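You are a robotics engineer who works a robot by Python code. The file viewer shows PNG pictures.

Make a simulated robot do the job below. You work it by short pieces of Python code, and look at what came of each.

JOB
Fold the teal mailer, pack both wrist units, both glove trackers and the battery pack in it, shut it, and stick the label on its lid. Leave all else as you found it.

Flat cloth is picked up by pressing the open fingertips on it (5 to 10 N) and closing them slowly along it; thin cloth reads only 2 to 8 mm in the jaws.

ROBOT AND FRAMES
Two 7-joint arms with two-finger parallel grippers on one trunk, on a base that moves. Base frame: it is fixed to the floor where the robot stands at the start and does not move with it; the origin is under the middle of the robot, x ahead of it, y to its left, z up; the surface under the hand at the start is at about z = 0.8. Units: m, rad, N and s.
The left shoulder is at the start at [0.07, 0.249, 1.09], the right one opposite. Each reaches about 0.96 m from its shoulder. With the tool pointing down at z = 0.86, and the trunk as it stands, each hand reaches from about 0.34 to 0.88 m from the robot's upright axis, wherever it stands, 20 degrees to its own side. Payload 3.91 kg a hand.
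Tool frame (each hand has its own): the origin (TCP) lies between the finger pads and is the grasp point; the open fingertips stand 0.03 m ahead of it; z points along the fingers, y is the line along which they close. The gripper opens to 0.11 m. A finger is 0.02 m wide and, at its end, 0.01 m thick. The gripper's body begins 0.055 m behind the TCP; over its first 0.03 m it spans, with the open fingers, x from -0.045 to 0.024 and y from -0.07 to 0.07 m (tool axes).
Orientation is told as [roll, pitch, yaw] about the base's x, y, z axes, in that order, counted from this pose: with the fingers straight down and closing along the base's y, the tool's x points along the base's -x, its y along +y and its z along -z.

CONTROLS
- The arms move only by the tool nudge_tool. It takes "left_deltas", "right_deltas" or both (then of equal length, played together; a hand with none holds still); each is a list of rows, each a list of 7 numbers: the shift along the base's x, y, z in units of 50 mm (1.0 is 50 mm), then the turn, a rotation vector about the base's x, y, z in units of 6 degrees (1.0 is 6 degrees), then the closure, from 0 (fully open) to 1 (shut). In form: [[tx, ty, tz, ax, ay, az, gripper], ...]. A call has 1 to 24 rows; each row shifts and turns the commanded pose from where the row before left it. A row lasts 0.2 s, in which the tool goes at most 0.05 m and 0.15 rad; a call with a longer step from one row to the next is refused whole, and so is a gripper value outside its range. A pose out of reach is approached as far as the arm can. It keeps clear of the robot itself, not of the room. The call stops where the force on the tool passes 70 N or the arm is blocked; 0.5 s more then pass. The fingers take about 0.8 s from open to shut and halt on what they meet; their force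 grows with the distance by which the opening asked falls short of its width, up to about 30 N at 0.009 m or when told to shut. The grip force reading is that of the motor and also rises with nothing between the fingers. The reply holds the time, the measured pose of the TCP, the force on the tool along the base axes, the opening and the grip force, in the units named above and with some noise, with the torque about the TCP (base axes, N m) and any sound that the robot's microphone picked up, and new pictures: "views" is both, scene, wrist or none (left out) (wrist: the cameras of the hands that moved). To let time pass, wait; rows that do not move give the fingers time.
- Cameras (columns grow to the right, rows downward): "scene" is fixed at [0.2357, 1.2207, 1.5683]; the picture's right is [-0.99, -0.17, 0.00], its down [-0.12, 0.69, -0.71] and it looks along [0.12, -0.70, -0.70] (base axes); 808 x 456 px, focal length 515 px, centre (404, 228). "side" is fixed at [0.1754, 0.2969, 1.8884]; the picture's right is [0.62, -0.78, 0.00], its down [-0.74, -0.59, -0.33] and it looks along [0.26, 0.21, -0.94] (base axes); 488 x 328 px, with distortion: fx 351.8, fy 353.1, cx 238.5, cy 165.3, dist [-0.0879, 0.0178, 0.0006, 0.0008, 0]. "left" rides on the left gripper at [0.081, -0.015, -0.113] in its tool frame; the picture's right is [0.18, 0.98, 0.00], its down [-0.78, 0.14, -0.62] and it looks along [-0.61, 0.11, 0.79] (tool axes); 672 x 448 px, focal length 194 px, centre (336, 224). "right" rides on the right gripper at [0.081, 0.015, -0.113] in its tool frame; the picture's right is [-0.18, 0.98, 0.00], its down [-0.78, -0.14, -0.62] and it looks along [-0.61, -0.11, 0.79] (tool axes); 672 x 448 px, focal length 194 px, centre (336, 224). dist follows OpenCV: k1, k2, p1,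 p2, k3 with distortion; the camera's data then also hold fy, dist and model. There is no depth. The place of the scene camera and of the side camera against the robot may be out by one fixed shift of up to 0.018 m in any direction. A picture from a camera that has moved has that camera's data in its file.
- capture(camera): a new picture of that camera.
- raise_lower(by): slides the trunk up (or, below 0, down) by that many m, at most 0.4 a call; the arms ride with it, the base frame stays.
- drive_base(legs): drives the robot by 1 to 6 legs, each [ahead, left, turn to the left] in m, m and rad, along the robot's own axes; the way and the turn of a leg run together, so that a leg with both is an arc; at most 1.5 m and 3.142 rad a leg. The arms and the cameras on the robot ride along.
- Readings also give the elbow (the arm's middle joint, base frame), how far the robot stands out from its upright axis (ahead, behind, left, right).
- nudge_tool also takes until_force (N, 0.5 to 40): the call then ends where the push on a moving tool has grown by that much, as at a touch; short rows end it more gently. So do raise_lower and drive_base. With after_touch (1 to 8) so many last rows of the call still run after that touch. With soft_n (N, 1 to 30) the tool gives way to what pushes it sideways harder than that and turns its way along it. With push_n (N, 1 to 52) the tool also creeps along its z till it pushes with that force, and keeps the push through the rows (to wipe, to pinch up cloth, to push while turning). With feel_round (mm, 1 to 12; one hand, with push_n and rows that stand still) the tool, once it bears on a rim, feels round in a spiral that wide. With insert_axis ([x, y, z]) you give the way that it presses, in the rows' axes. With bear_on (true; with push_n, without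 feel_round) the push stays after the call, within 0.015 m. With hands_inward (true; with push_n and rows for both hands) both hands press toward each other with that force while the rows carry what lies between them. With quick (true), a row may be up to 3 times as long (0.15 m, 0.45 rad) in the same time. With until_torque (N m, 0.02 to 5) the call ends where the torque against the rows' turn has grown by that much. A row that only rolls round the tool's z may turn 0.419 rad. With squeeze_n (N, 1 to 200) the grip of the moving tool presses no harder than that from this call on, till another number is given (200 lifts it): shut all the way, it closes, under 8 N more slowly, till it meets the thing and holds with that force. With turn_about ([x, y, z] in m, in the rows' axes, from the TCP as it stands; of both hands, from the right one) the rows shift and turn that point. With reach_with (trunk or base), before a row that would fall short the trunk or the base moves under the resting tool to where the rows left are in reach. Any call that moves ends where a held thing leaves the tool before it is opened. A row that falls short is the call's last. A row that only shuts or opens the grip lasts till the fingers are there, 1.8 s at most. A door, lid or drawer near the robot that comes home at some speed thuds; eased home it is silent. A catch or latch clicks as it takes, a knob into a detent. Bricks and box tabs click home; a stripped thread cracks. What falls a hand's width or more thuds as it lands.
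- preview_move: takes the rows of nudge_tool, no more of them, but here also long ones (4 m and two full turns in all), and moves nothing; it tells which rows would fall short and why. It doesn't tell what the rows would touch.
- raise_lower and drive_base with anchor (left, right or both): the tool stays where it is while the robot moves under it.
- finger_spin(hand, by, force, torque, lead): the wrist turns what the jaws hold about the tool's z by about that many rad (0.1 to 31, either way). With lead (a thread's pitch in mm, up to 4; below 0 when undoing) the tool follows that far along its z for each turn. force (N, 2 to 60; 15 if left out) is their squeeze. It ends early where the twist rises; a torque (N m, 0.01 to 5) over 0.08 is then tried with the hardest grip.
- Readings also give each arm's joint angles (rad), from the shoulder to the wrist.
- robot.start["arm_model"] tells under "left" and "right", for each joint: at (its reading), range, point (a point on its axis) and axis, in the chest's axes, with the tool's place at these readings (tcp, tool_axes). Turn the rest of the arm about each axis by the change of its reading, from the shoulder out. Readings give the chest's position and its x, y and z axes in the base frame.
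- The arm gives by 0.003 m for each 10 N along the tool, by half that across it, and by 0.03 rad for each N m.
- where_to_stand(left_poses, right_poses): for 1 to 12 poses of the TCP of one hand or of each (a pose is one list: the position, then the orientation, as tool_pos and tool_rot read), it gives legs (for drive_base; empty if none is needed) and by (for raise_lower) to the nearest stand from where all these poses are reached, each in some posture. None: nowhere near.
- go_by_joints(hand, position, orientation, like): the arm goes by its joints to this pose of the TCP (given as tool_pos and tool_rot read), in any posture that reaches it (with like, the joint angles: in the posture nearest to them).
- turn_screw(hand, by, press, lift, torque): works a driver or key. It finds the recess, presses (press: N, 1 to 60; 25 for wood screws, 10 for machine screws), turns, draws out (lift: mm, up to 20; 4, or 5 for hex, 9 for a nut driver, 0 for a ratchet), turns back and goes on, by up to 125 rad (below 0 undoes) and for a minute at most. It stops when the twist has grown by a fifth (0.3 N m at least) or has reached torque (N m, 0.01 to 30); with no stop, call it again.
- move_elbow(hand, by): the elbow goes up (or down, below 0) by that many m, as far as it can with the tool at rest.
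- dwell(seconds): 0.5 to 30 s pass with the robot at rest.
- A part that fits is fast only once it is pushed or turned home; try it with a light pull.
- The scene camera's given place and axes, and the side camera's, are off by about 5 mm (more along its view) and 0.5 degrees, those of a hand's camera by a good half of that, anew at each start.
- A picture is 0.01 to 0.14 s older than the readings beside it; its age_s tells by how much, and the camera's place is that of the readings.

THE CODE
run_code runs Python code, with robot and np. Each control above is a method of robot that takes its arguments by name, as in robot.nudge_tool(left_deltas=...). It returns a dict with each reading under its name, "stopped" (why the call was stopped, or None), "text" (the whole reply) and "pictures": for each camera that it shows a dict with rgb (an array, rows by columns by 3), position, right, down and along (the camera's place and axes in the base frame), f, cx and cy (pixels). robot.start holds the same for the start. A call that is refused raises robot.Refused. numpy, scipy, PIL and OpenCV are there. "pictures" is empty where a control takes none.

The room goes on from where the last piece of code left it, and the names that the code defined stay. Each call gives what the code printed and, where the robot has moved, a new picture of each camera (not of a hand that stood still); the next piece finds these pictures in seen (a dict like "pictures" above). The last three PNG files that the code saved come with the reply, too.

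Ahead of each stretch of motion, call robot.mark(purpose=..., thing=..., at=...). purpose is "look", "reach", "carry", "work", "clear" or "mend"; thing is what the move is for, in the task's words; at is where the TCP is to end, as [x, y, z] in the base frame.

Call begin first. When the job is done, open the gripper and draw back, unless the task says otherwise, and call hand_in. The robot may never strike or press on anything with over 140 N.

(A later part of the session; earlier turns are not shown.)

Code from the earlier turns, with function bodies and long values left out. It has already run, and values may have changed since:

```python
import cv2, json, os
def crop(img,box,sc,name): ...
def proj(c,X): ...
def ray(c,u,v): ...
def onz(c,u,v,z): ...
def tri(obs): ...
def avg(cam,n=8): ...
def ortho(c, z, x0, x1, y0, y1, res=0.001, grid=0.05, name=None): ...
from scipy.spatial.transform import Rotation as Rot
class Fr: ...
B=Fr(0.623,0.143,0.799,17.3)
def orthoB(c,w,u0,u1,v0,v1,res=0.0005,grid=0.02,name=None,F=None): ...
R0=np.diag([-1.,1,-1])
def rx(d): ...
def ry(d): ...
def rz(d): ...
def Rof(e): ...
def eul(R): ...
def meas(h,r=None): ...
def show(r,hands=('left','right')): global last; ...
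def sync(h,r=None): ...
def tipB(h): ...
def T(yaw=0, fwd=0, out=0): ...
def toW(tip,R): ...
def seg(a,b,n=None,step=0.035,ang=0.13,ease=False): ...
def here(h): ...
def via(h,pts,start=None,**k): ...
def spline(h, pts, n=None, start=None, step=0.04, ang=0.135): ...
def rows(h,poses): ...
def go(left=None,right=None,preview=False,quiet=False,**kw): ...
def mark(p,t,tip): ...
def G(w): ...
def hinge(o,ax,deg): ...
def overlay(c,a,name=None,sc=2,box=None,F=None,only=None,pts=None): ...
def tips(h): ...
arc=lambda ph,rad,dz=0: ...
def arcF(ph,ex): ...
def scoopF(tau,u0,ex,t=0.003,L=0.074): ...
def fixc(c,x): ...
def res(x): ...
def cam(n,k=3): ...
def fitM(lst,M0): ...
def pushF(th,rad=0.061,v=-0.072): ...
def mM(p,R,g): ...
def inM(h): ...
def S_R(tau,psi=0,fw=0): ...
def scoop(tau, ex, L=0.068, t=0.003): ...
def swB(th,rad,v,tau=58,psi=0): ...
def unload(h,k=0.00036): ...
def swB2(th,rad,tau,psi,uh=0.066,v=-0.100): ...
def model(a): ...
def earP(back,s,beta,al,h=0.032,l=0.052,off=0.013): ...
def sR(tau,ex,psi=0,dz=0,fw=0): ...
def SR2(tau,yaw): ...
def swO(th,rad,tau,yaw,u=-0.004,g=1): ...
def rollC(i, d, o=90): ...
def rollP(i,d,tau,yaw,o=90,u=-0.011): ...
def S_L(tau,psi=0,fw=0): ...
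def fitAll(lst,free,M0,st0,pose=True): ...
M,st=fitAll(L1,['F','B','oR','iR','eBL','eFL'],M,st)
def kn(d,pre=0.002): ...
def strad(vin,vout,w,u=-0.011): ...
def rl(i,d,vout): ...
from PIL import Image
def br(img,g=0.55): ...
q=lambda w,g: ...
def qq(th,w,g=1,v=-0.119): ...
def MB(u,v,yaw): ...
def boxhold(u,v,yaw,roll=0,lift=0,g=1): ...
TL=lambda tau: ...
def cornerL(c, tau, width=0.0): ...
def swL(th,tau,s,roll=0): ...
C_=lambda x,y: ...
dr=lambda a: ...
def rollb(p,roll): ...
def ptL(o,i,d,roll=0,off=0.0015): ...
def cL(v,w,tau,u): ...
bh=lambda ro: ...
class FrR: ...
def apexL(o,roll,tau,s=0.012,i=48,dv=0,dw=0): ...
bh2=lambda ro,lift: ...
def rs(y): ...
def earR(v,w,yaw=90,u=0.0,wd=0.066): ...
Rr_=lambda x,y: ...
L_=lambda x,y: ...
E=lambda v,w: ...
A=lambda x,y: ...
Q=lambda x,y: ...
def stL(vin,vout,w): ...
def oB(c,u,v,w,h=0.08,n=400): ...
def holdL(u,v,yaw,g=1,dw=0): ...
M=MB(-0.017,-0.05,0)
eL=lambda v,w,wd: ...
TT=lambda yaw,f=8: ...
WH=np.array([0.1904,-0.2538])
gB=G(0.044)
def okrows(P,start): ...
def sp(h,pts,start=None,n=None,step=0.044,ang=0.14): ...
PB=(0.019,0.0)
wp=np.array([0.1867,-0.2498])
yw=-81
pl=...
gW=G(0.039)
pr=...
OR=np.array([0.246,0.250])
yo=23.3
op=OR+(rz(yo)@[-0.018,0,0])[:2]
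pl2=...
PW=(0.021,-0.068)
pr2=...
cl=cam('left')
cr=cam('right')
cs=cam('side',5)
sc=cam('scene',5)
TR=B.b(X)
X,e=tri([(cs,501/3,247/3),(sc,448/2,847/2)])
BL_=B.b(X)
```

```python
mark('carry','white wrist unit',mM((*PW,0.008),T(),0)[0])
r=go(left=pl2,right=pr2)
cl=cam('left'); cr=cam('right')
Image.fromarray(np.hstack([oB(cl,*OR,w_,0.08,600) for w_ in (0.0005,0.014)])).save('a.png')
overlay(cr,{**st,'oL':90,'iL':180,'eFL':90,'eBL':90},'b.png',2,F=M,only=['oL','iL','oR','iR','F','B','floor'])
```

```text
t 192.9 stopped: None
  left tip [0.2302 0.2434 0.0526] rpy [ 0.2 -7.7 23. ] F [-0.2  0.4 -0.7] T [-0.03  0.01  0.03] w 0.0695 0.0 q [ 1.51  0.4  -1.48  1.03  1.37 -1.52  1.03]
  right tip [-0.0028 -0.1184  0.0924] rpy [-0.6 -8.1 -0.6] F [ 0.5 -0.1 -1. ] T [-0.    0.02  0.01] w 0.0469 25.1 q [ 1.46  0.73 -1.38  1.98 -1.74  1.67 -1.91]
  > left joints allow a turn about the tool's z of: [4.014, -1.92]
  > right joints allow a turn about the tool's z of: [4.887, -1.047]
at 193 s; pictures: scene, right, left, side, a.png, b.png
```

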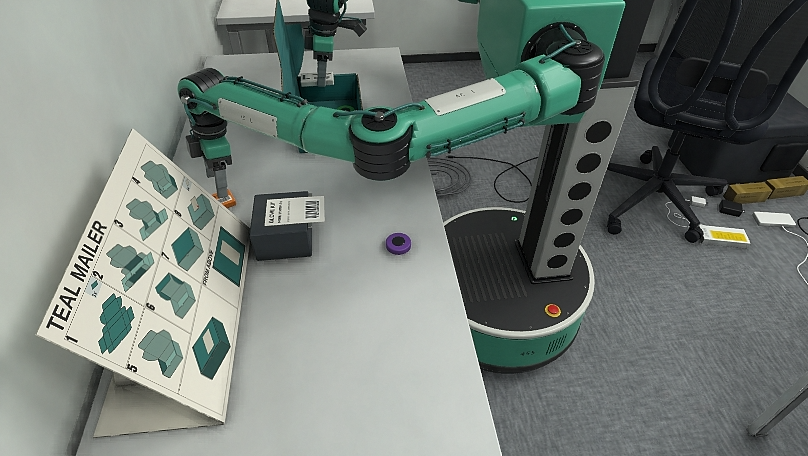

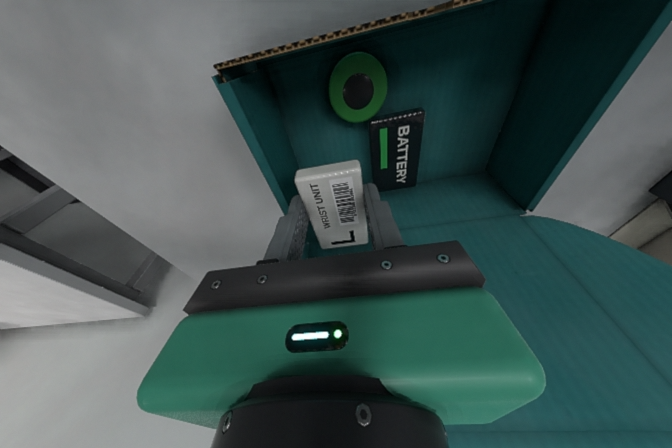

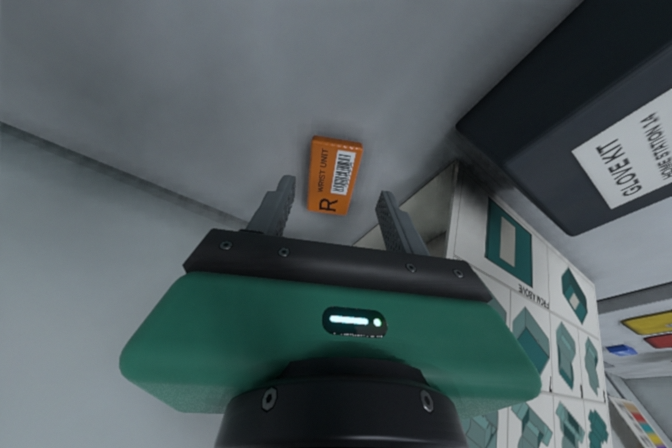

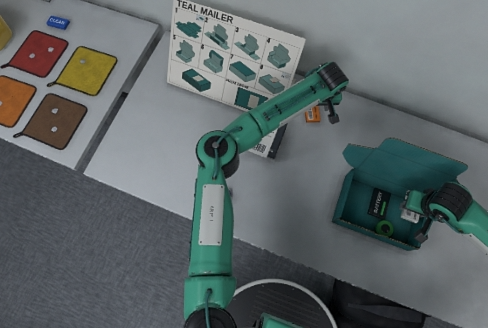

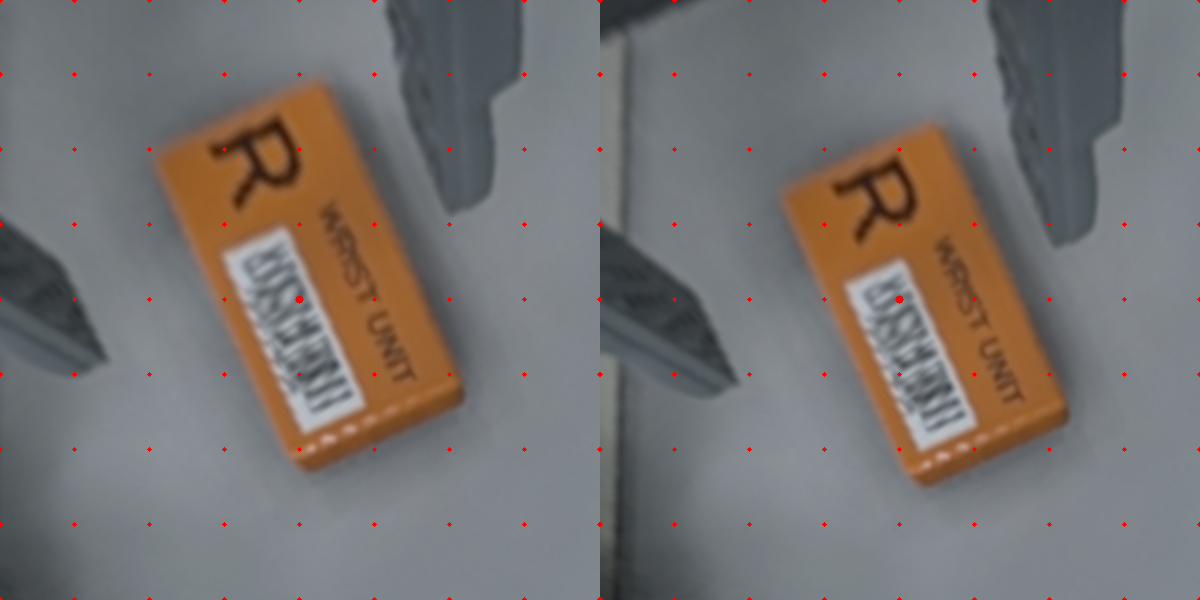

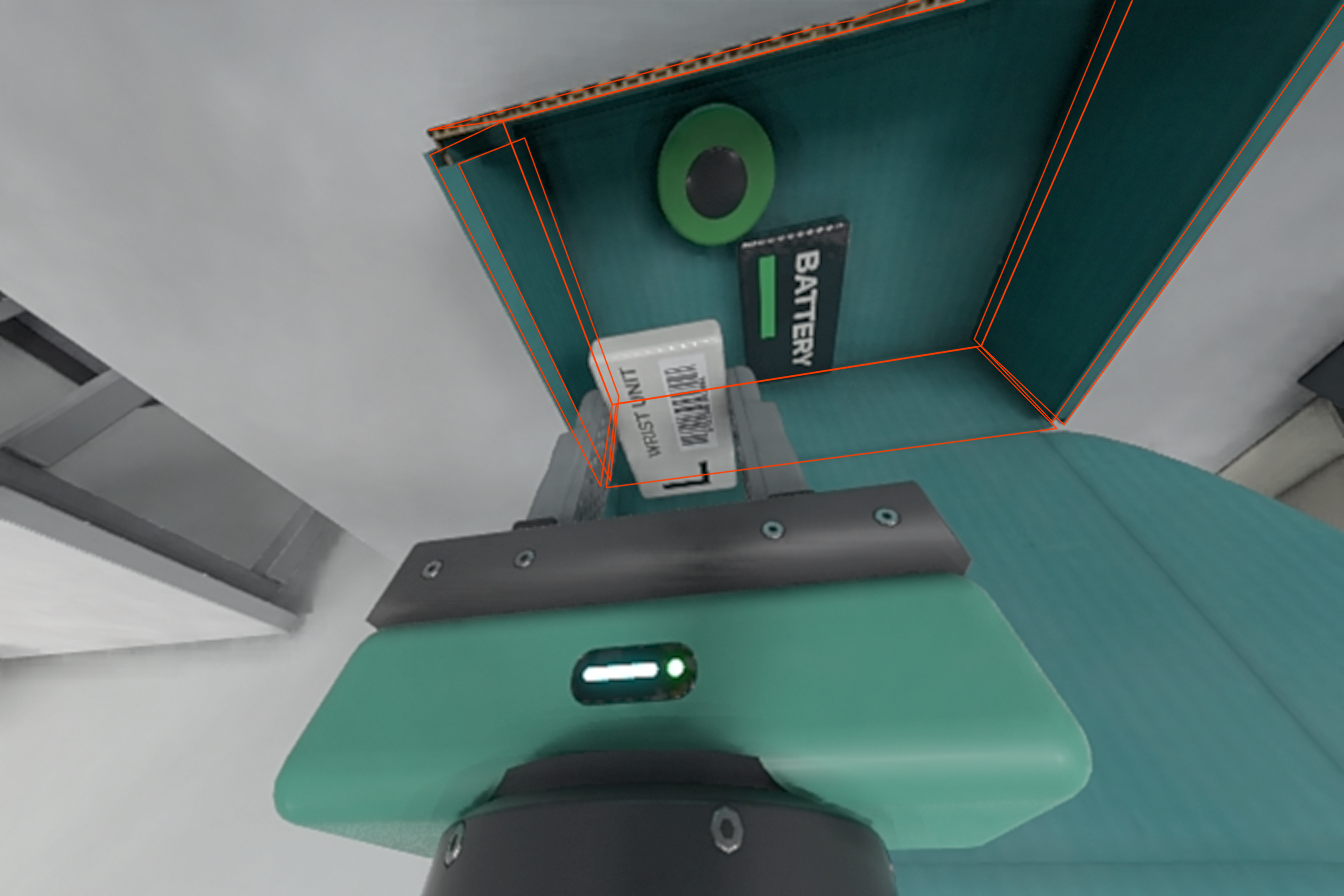

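```python
for h in ('left','right'):
    print([ (np.round(j['range'],2).tolist()) for j in robot.start['arm_model'][h]['joints']] if 'joints' in robot.start['arm_model'][h] else robot.start['arm_model'][h])
HB=np.array([0.081,0,0.0765])
def flapG(s,phi,al,a=0.100,x=0.055,g=1,du=0):
    # s=+1 left, -1 right; phi lid elevation (90 upright); al flap angle
    Rl=ry(-(90-phi)); d=np.array([-np.sin(np.radians(al)),s*np.cos(np.radians(al)),0])
    p=HB+[du,0,0]+Rl@(np.array([0,s*0.113,a])+x*d)
    return mM(p,Rl@rz(-s*(90-al))@R0,g)
def P6(p):
    x,R=toW(p[0],p[1]); return [float(k) for k in (*x,*eul(R))]
def labR(tilt,side=1,yaw=0): return rz(yaw)@ry(-(90-tilt))@rz(90*side)@R0
Lp=[flapG(1,94,0,a=0.15),flapG(1,94,0),flapG(1,90,98),flapG(1,42,94)]
Rp=[flapG(-1,94,45,a=0.15),flapG(-1,94,45),flapG(-1,90,98),flapG(-1,42,94)]
print(robot.where_to_stand(left_poses=[P6(p) for p in Lp],right_poses=[P6(p) for p in Rp])['text'])
for sd in (1,-1):
    Q=[((0.015,0.366,0.076),labR(10,sd),1),((-0.04,0.366,0.085),labR(10,sd),1),((-0.06,-0.06,0.09),labR(12,sd),1),((-0.10,-0.06,0.09),labR(12,sd),1)]
    print(sd,robot.where_to_stand(left_poses=[P6(p) for p in Q])['text'])
print([onz(sc,*p,0.03).round(2) for p in [(614,227),(612,160),(694,237),(650,100)]])
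```

```text
{'at': [0.55501, 1.40202, -0.19356, 2.24886, 1.68599, -1.94569, 0.76236], 'range': [[-1.15192, 2.96706], [-0.40143, 2.56563], [-2.56563, 2.56563], [0.03491, 2.51327], [-2.86234, 2.86234], [-2.00713, 2.00713], [-3.00197, 3.00197]], 'point': [[0.064, 0.1699, 0.001], [0.064, 0.2455, 0.0013], [0.0747, 0.3639, -0.0153], [0.1183, 0.6394, -0.0468], [0.2107, 0.578, -0.0009], [0.3792, 0.4157, 0.0917], [0.3798, 0.4161, 0.0367]], 'axis': [[0.0, -1.0, -0.0041], [0.847, -0.0022, 0.5316], [-0.0893, -0.9864, 0.1383], [0.3514, -0.1611, -0.9223], [-0.6698, 0.6451, -0.3678], [-0.6902, -0.7235, -0.012], [-0.0095, -0.0075, 0.9999]], 'slides': [False, False, False, False, False, False, False], 'tcp': [0.381, 0.4171, -0.0983], 'tool_axes': [[-1.0, -0.0005, -0.0095], [-0.0006, 1.0, 0.0075], [0.0095, 0.0075, -0.9999]]}
{'at': [1.66557, 0.07173, -1.28631, 1.62246, -1.46154, 1.85197, -1.56242], 'range': [[-1.15192, 2.96706], [-0.40143, 2.56563], [-2.56563, 2.56563], [0.03491, 2.51327], [-2.86234, 2.86234], [-2.00713, 2.00713], [-3.00197, 3.00197]], 'point': [[0.064, -0.1789, -0.0004], [0.064, -0.2545, -0.0007], [0.1831, -0.2631, 0.0112], [0.4618, -0.2642, 0.0449], [0.4803, -0.1511, 0.0809], [0.4775, 0.0901, 0.1525], [0.4781, 0.0905, 0.0975]], 'axis': [[0.0, -1.0, -0.0041], [0.1002, 0.0041, -0.995], [0.9924, -0.072, 0.0996], [-0.1161, -0.2838, 0.9518], [-0.011, 0.9586, 0.2845], [-0.9999, -0.0085, -0.0101], [0.01, 0.0074, -0.9999]], 'slides': [False, False, False, False, False, False, False], 'tcp': [0.4795, 0.0915, -0.0375], 'tool_axes': [[-0.9999, -0.0001, -0.01], [-0.0001, 1.0, 0.0073], [0.01, 0.0074, -0.9999]]}
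legs: []
by: 0.0
1 legs: []
by: 0.0
-1 legs: []
by: 0.0
[array([-0.4 , -0.49,  0.03]), array([-0.44, -0.98,  0.03]), array([-0.73, -0.49,  0.03]), array([-0.73, -1.61,  0.03])]
at 193 s; pictures: scene, side
```

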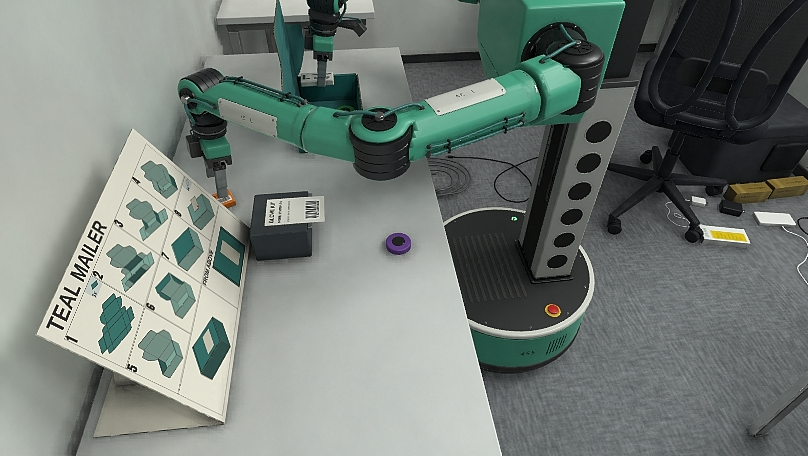

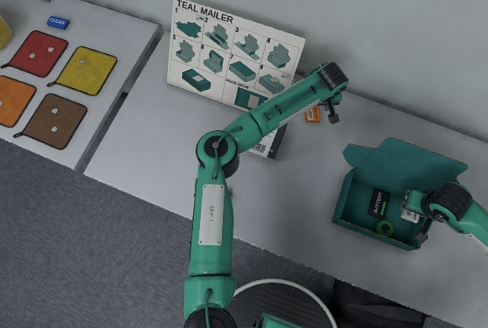

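```python
op=np.array([0.2378,0.2393]); yo=24.9; gO=G(0.039)
pl=via('left',[((*op,0.022),TT(yo),G(0.064),2),((*op,0.0065),TT(yo),G(0.060),2),((*op,0.0065),TT(yo),gO,2),((*op,0.0065),TT(yo),gO,2)])
PW=(0.020,-0.068); gO2=G(0.053)
pr=via('right',[(*mM((*PW,0.055),TT(0),gW),1),(*mM((*PW,0.018),TT(0),gW),2),(*mM((*PW,0.007),TT(0),gW),2),(*mM((*PW,0.007),TT(0),gO2),1),(*mM((*PW,0.007),TT(0),gO2),1),(*mM((PW[0]-0.003,PW[1],0.032),TT(0),gO2),1)])
mark('carry','white wrist unit',mM((*PW,0.007),T(),0)[0])
r=go(left=pl,right=pr)
if r['left_gripper_width']>0.043 and not r['stopped']:
    pl2=sp('left',[((0.228,0.236,0.04),TT(23),gO),((0.12,0.222,0.085),TT(12),gO),((0.0,0.205,0.10),TT(3),gO),((-0.04,0.11,0.11),TT(0),gO),((-0.022,0.035,0.105),TT(0),gO),mM((0.014,0.068,0.092),TT(0),gO)])
    pr2=sp('right',[mM((0.004,-0.070,0.10),TT(0),gO2),mM((-0.012,-0.11,0.17),TT(18,5),G(0.045)),mM((0.005,-0.145,0.225),TT(38,0),G(0.04)),flapG(-1,94,42,a=0.16,g=G(0.04))])
    print(len(pl2),len(pr2))
    r=go(left=pl2,right=pr2,preview=True)
    if 'every row' in r['text']:
        mark('carry','orange wrist unit',mM((0.02,0.068,0.008),T(),0)[0])
        r=go(left=pl2,right=pr2); cl=cam('left'); cr=cam('right')
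        overlay(cl,{**st,'oL':90,'iL':180,'eFL':90,'eBL':90},'b.png',2,F=M,only=['oL','iL','oR','iR','F','B','floor'])
```

```text
t 196.4 stopped: None
  left tip [0.2368 0.2404 0.0049] rpy [ 0.1 -7.7 24.8] F [0.5 1.1 0.3] T [-0.03  0.04 -0.03] w 0.047 24.3 q [ 1.46  0.36 -1.52  0.97  1.36 -1.45  1.04]
  right tip [-0.002  -0.1174  0.033 ] rpy [-0.6 -8.1 -0.6] F [-0.8 -0.2  0.3] T [-0.   -0.01 -0.01] w 0.0531 0.0 q [ 1.4   0.73 -1.45  1.96 -1.83  1.58 -1.91]
  > left joints allow a turn about the tool's z of: [4.014, -1.92]
  > right joints allow a turn about the tool's z of: [5.061, -1.047]
12 9
12 rows; right hand would fall short: row 9 (row 9: joint 6, 7 at its end (1 is at the shoulder); short by 0.007 m and 0.017 rad; another posture of the arm reaches the last pose; with reach_with the robot looks for a place from which the rows are in reach)
at 196 s; pictures: scene, right, left, side
```

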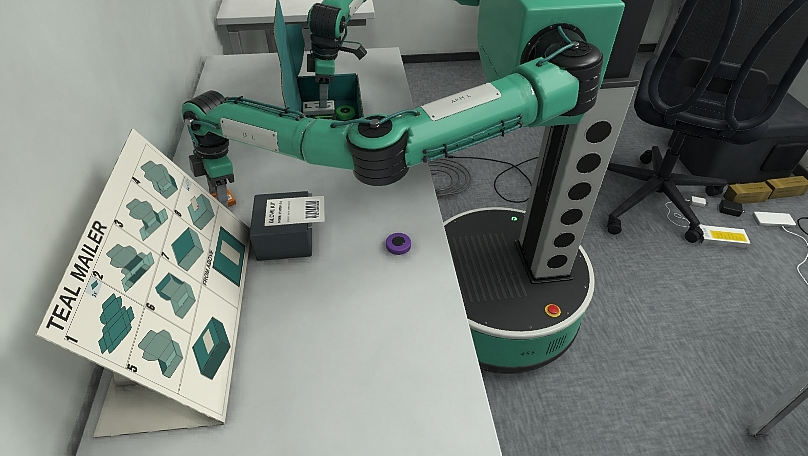

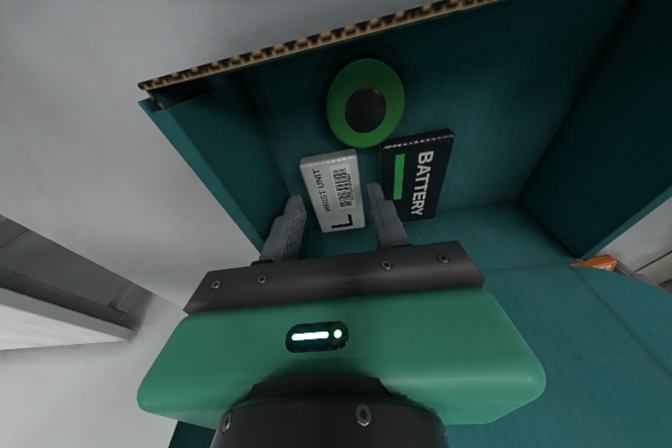

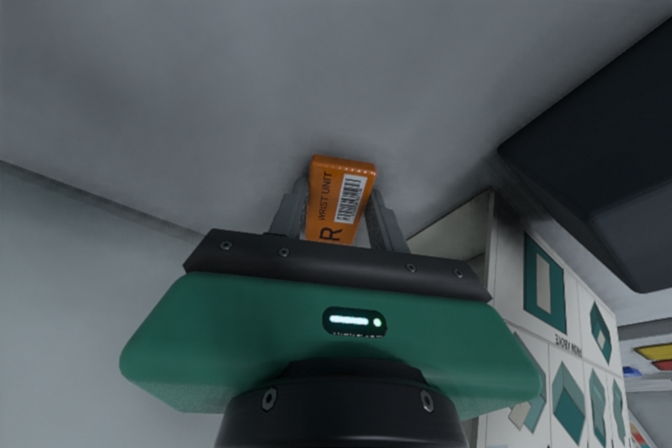

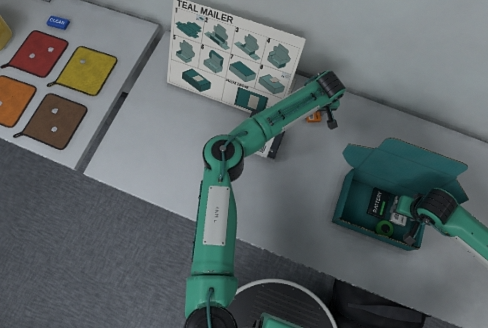

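```python
pr2=sp('right',[mM((0.006,-0.070,0.095),TT(0),gO2),mM((-0.02,-0.11,0.112),TT(12,5),G(0.045)),mM((-0.035,-0.15,0.115),TT(28,0),G(0.04))],n=8)
mark('carry','orange wrist unit',mM((0.02,0.068,0.008),T(),0)[0])
r=go(left=pl2,right=pr2); cl=cam('left'); cr=cam('right')
overlay(cl,{**st,'oL':90,'iL':180,'eFL':90,'eBL':90},'b.png',2,F=M,only=['oL','iL','oR','iR','F','B','floor'])
```

```text
t 199.8 stopped: None
  left tip [-0.0042  0.0175  0.0904] rpy [-0.2 -7.8 -0.2] F [-0.5  0.4 -0.9] T [-0.    0.02 -0.01] w 0.047 24.5 q [ 1.55  0.27 -1.5   1.74  1.43 -1.62  1.45]
  right tip [-0.0538 -0.2003  0.1142] rpy [-0.3 -0.2 27.7] F [-0.4  0.5  0. ] T [ 0.03  0.01 -0.03] w 0.0399 0.0 q [ 1.49  0.94 -1.35  2.06 -1.55  1.74 -2.51]
  > left joints allow a turn about the tool's z of: [4.363, -1.571]
  > right joints allow a turn about the tool's z of: [5.411, -0.349]
at 200 s; pictures: scene, right, left, side, b.png
```

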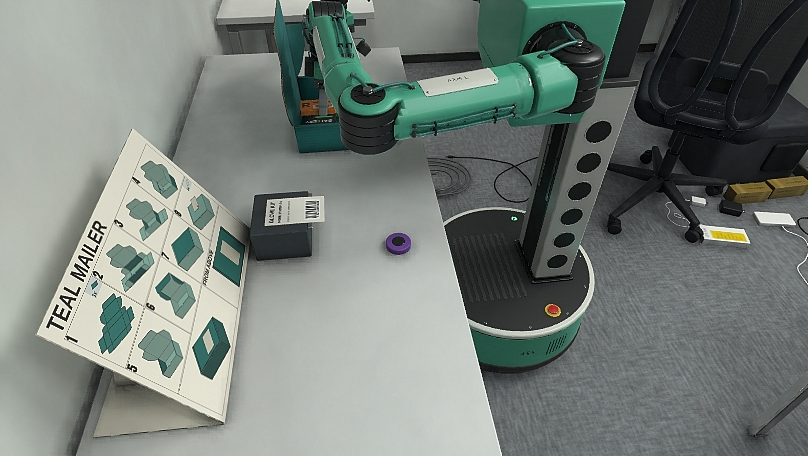

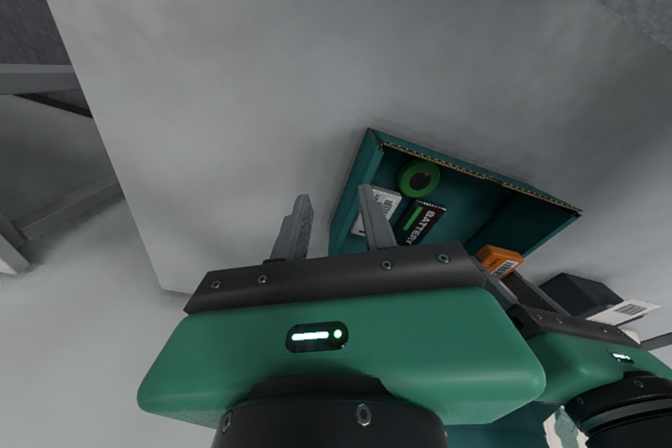

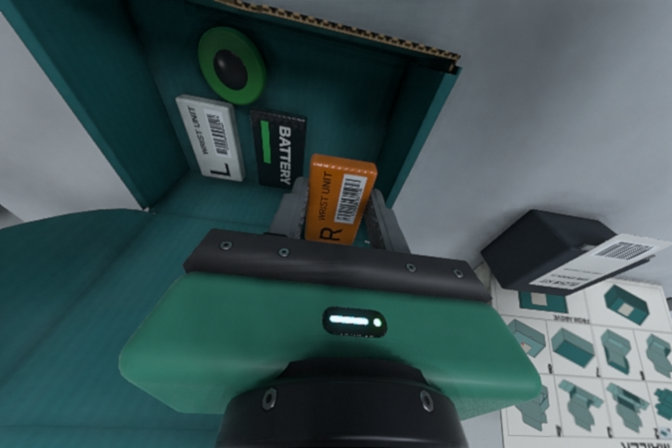

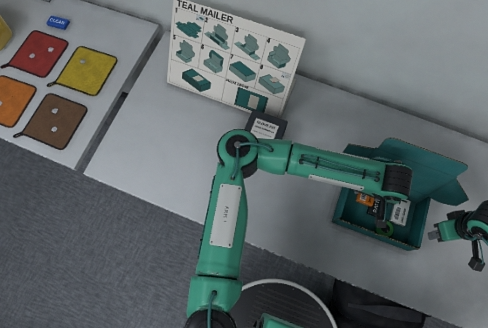

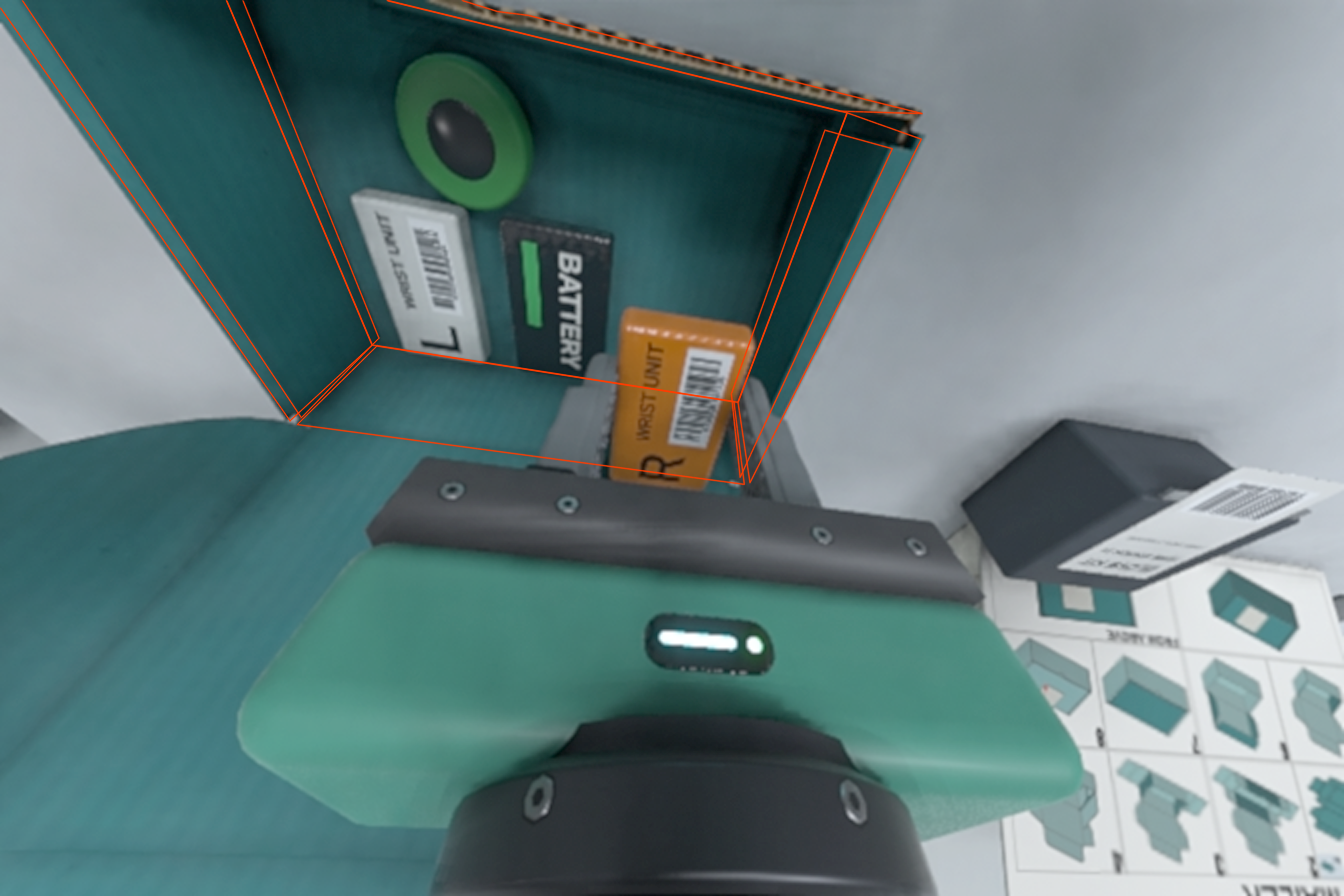

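```python
PO=(0.021,0.0685)
pl=via('left',[(*mM((*PO,0.055),TT(0),gO),1),(*mM((*PO,0.02),TT(0),gO),2),(*mM((*PO,0.009),TT(0),gO),2),(*mM((*PO,0.009),TT(0),gO2),1),(*mM((*PO,0.009),TT(0),gO2),1)])
mark('carry','orange wrist unit',pl[-1][0])
r=go(left=pl)
PU=np.array([-0.143,0.422])
pl=sp('left',[mM((0.016,0.0685,0.04),TT(0),gO2),mM((0.0,0.072,0.098),TT(0,7),G(0.056)),((-0.075,0.14,0.105),TT(0,4),G(0.065)),((-0.135,0.34,0.08),T(),G(0.072)),((*PU,0.045),T(),G(0.072))])
mark('reach','purple glove tracker',(*PU,0.004))
r=go(left=pl); cl=cam('left')
Image.fromarray(oB(cl,*PU,0.014,0.06,600)).save('b.png')
```

```text
t 201.3 stopped: None
  left tip [0.003  0.0193 0.0087] rpy [-0.1 -7.8 -0.2] F [0.3 0.4 0.9] T [ 0.01 -0.01  0.02] w 0.0534 0.1 q [ 1.46  0.27 -1.59  1.71  1.32 -1.52  1.44]
  > left joints allow a turn about the tool's z of: [4.363, -1.571]
t 205.3 stopped: None
  left tip [-0.1443  0.4221  0.0452] rpy [-0.1  0.1 -0.3] F [ 0.5  1.1 -0.5] T [-0.03 -0.02 -0.01] w 0.0721 0.0 q [ 1.37  1.41 -1.44  2.26  1.5  -1.54  0.84]
  > left joints allow a turn about the tool's z of: [3.84, -2.094]
at 205 s; pictures: scene, left, side, b.png
```

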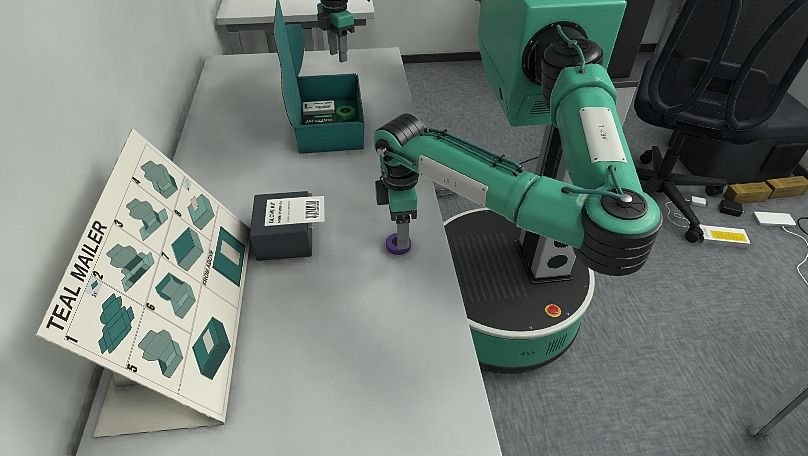

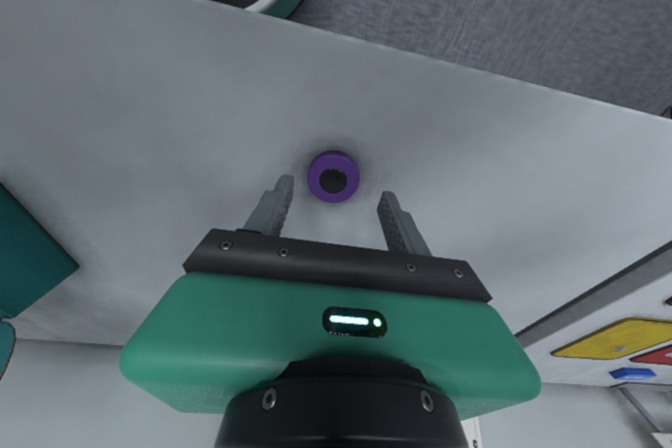

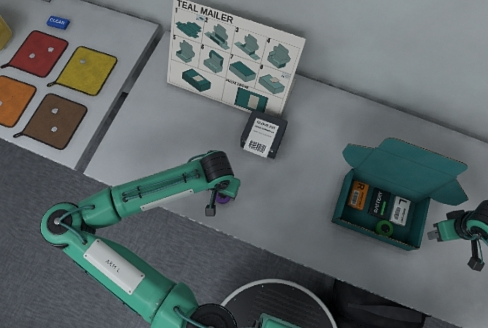

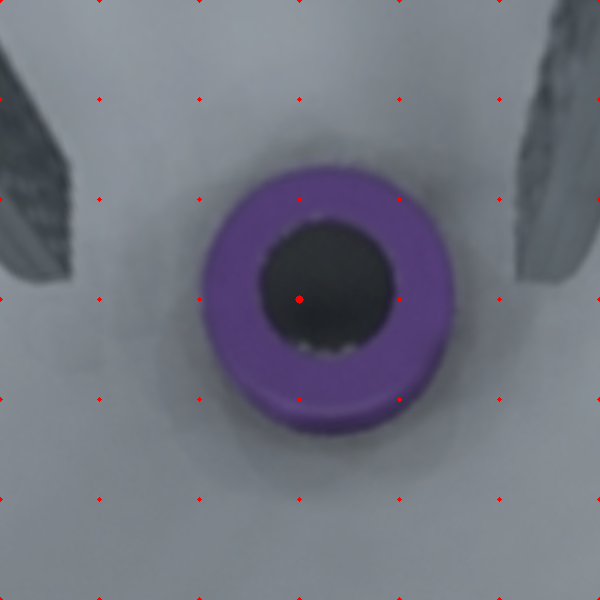

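```python
csL=cam('side',8); scL=cam('scene',8)
pp=np.array([-0.1405,0.4164]); gP=G(0.044)
pl=via('left',[((*pp,0.018),T(),G(0.068),1),((*pp,0.004),T(),G(0.064),2),((*pp,0.004),T(),gP,2),((*pp,0.004),T(),gP,1)])
mark('reach','purple glove tracker',pl[-1][0])
r=go(left=pl)
if r['left_gripper_width']>0.046 and not r['stopped']:
    PP=(-0.0425,0.038)
    pl=sp('left',[((-0.138,0.40,0.035),T(),gP),((-0.11,0.23,0.098),T(),gP),((-0.068,0.03,0.102),T(),gP),mM((*PP,0.07),T(),gP)])
    pl+=via('left',[(*mM((*PP,0.018),T(),gP),2),(*mM((*PP,0.0075),T(),gP),2),(*mM((*PP,0.0075),T(),G(0.059)),1),(*mM((*PP,0.0075),T(),G(0.059)),1)],start=pl[-1])
    mark('carry','purple glove tracker',pl[-1][0])
    r=go(left=pl)
S0={**st,'oL':90,'iL':180,'eFL':90,'eBL':90,'F':86,'B':88}
overlay(csL,S0,'a.png',7,(320,120,488,270),F=M,only=['F','B','lid','tuck','dL','dR','oL','oR'])
overlay(scL,S0,'b.png',7,(255,0,385,165),F=M,only=['F','B','lid','tuck','dL','dR','oL','oR'])
```

```text
t 207.6 stopped: None
  left tip [-0.1417  0.4169  0.0033] rpy [-0.1  0.3 -0.1] F [-1.   0.3 -0.3] T [0.   0.04 0.01] w 0.05 18.0 q [ 1.29  1.38 -1.48  2.24  1.42 -1.46  0.86]
  > left joints allow a turn about the tool's z of: [3.84, -2.094]
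t 209.7 stopped: stopped in row 9 (left hand): the held thing left the tool; the commanded pose is now the measured one
  left tip [-0.0986  0.17    0.0992] rpy [0.1 0.4 0. ] F [0.  0.7 0.8] T [0.03 0.   0.02] w 0.0443 0.2 q [ 1.53  0.68 -1.44  2.12  1.6  -1.68  1.44]
  > left joints allow a turn about the tool's z of: [4.363, -1.571]
  > stopped in row 9 (left hand): the held thing left the tool; the commanded pose is now the measured one
at 210 s; pictures: scene, left, side, a.png, b.png
```

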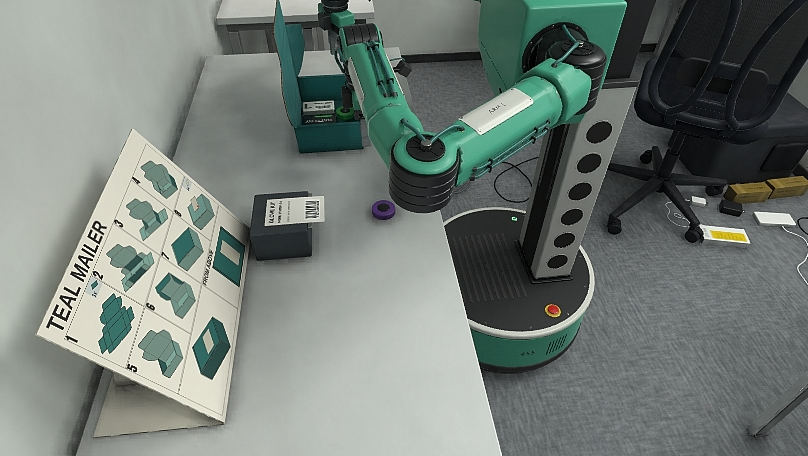

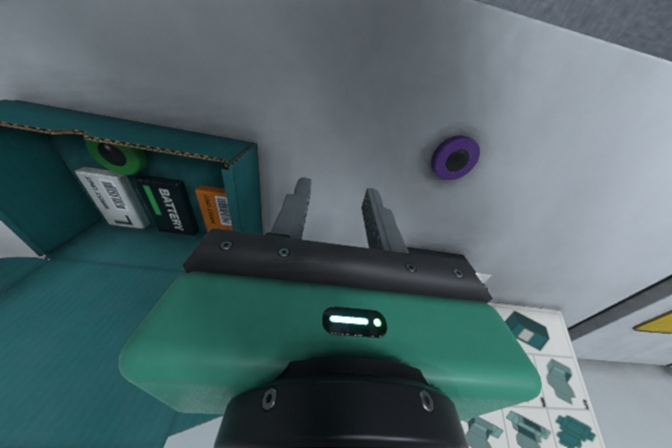

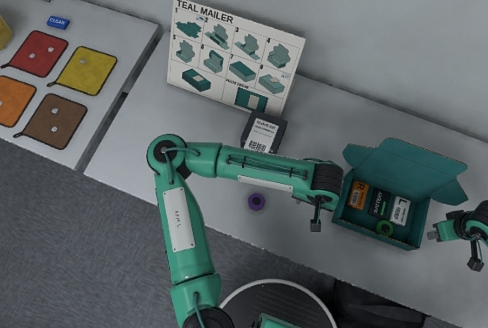

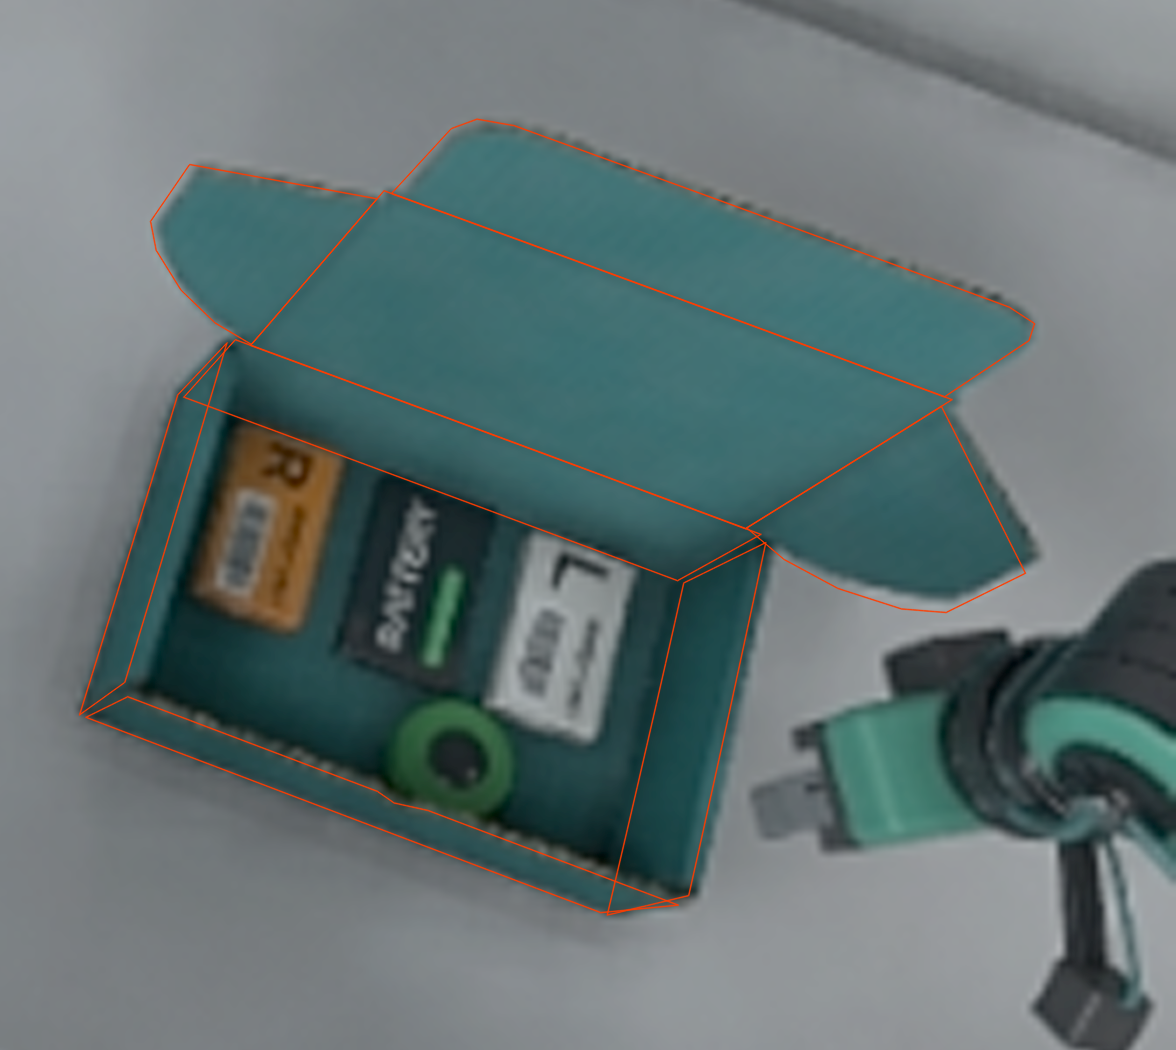

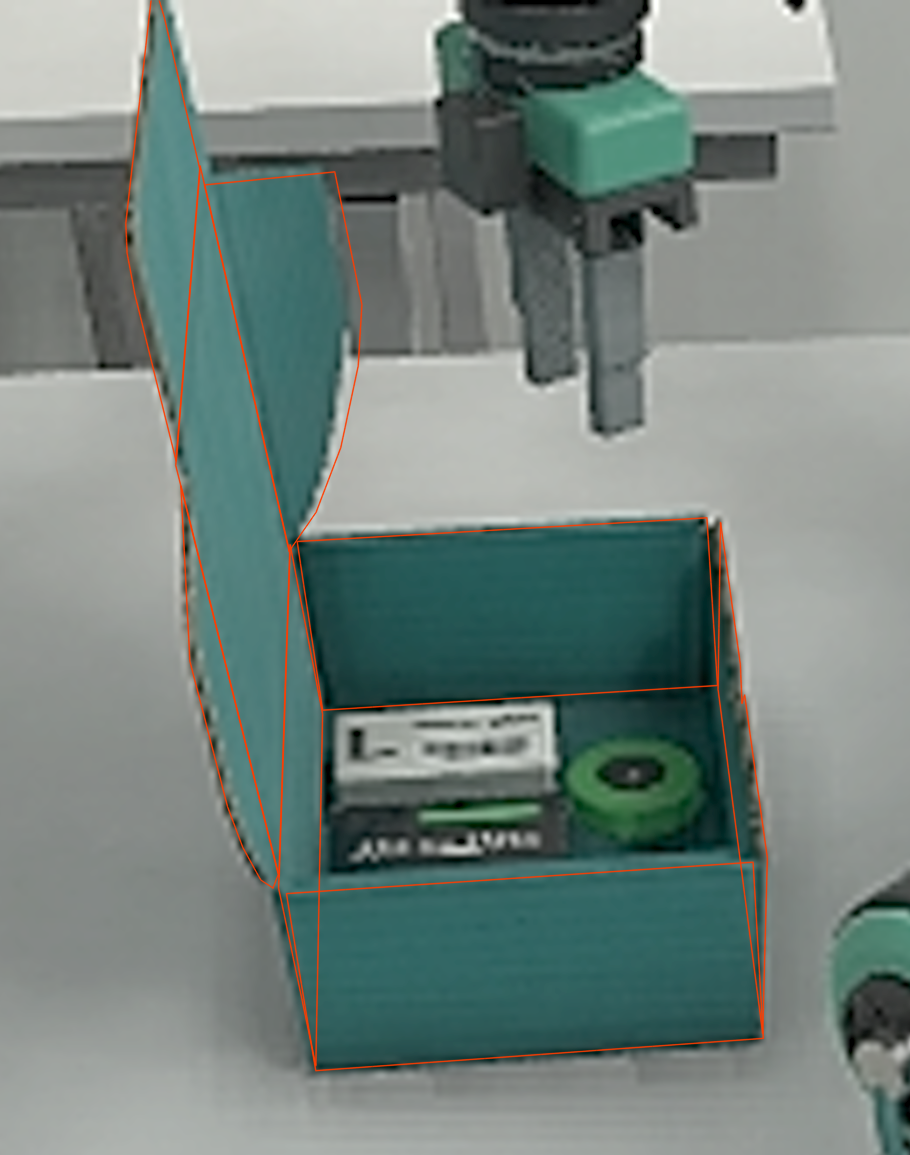

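```python
print(r['text'][-300:])
cl=cam('left'); cs=cam('side'); sc=cam('scene')
X,e=tri([(cl,457,161),(cs,257,201.3),(sc,383.3,207.5)]); PU=B.b(X)[:2]; print(B.b(X),e)
Image.fromarray(np.hstack([oB(c,*PU,0.014,0.06) for c in (cl,cs,sc)])).save('a.png')
crop(br(sc['rgb'],0.8),(363,193,403,225),20,'b.png')
```

```text
ing: [0.0756, 0.0166, 0.301]
stands out: [0.553, 0.29, 0.56, 0.635]
chest position: [0.0775, 0.0228, 1.0913]
chest axes: [[0.9543, 0.299, -0.0026], [-0.299, 0.9543, -0.0021], [0.0018, 0.0028, 1.0]]
stopped in row 9 (left hand): the held thing left the tool; the commanded pose is now the measured one
[-0.1223  0.3116  0.0138] [array([-0.2,  0.4]), array([ 0., -0.]), array([0.3, 0. ])]
at 210 s; pictures: a.png, b.png
```

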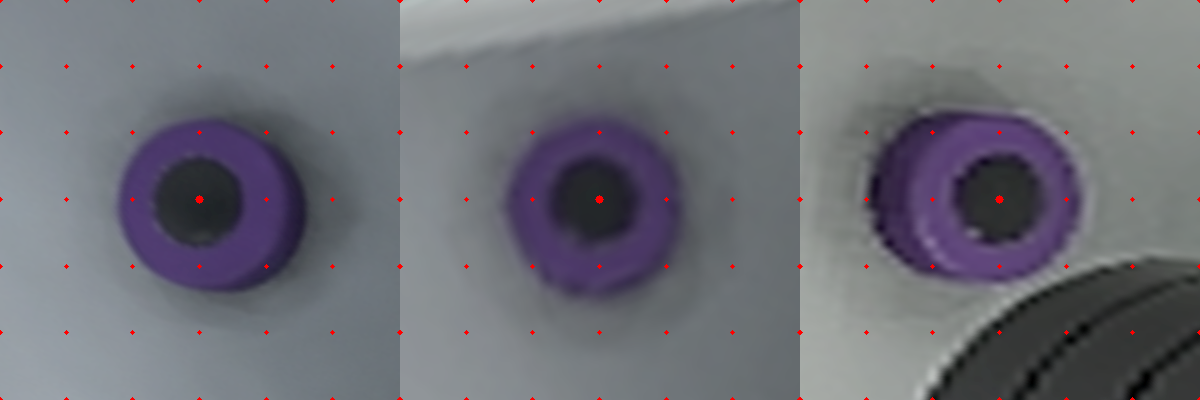

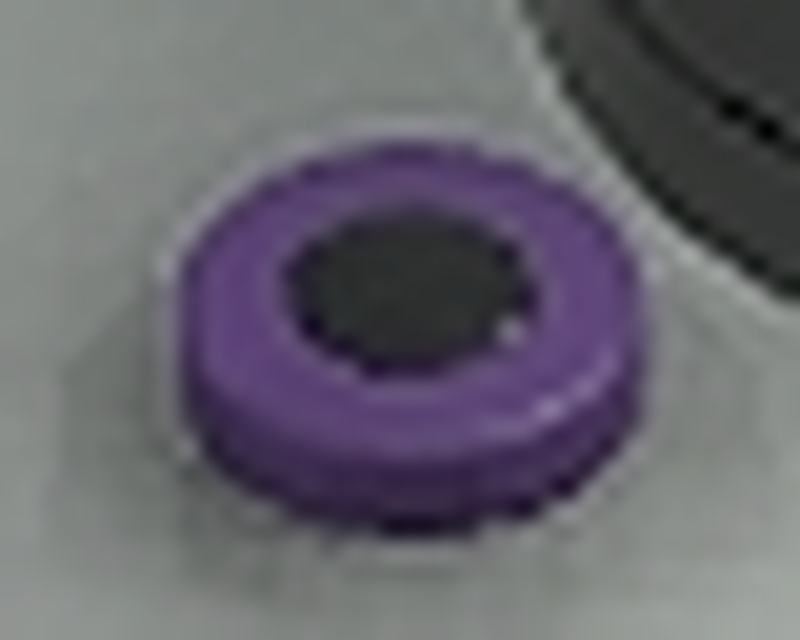

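```python
pp=np.array([-0.1218,0.3112]); gP=G(0.043)
pl=sp('left',[((-0.115,0.27,0.075),T(),G(0.07)),((*pp,0.03),T(),G(0.07))])
pl+=via('left',[((*pp,0.008),T(),G(0.066),1),((*pp,0.001),T(),G(0.062),2),((*pp,0.001),T(),gP,2),((*pp,0.001),T(),gP,2)],start=pl[-1])
mark('mend','purple glove tracker',pl[-1][0])
r=go(left=pl); c1=cam('left')
r=go(left=via('left',[((pp[0]+0.002,pp[1]-0.008,0.022),T(),gP,2)])); c2=cam('left')
Image.fromarray(np.hstack([cv2.resize(br(c['rgb'],0.7)[140:260,270:400],None,fx=6,fy=6,interpolation=cv2.INTER_CUBIC) for c in (c1,c2)])).save('a.png')
```

```text
t 212.6 stopped: None
  left tip [-0.1203  0.3116  0.0009] rpy [0.1 0.4 0. ] F [-0.7 -0.4 -0.2] T [-0.07 -0.02  0.  ] w 0.0501 23.8 q [ 1.34  1.09 -1.53  2.23  1.39 -1.51  1.15]
  > left joints allow a turn about the tool's z of: [4.189, -1.745]
t 213.6 stopped: None
  left tip [-0.1187  0.3031  0.0216] rpy [0.1 0.4 0. ] F [-0.4 -1.3  0.4] T [0. 0. 0.] w 0.0501 24.1 q [ 1.37  1.07 -1.5   2.24  1.44 -1.55  1.17]
  > left joints allow a turn about the tool's z of: [4.189, -1.745]
at 214 s; pictures: scene, left, side, a.png
```

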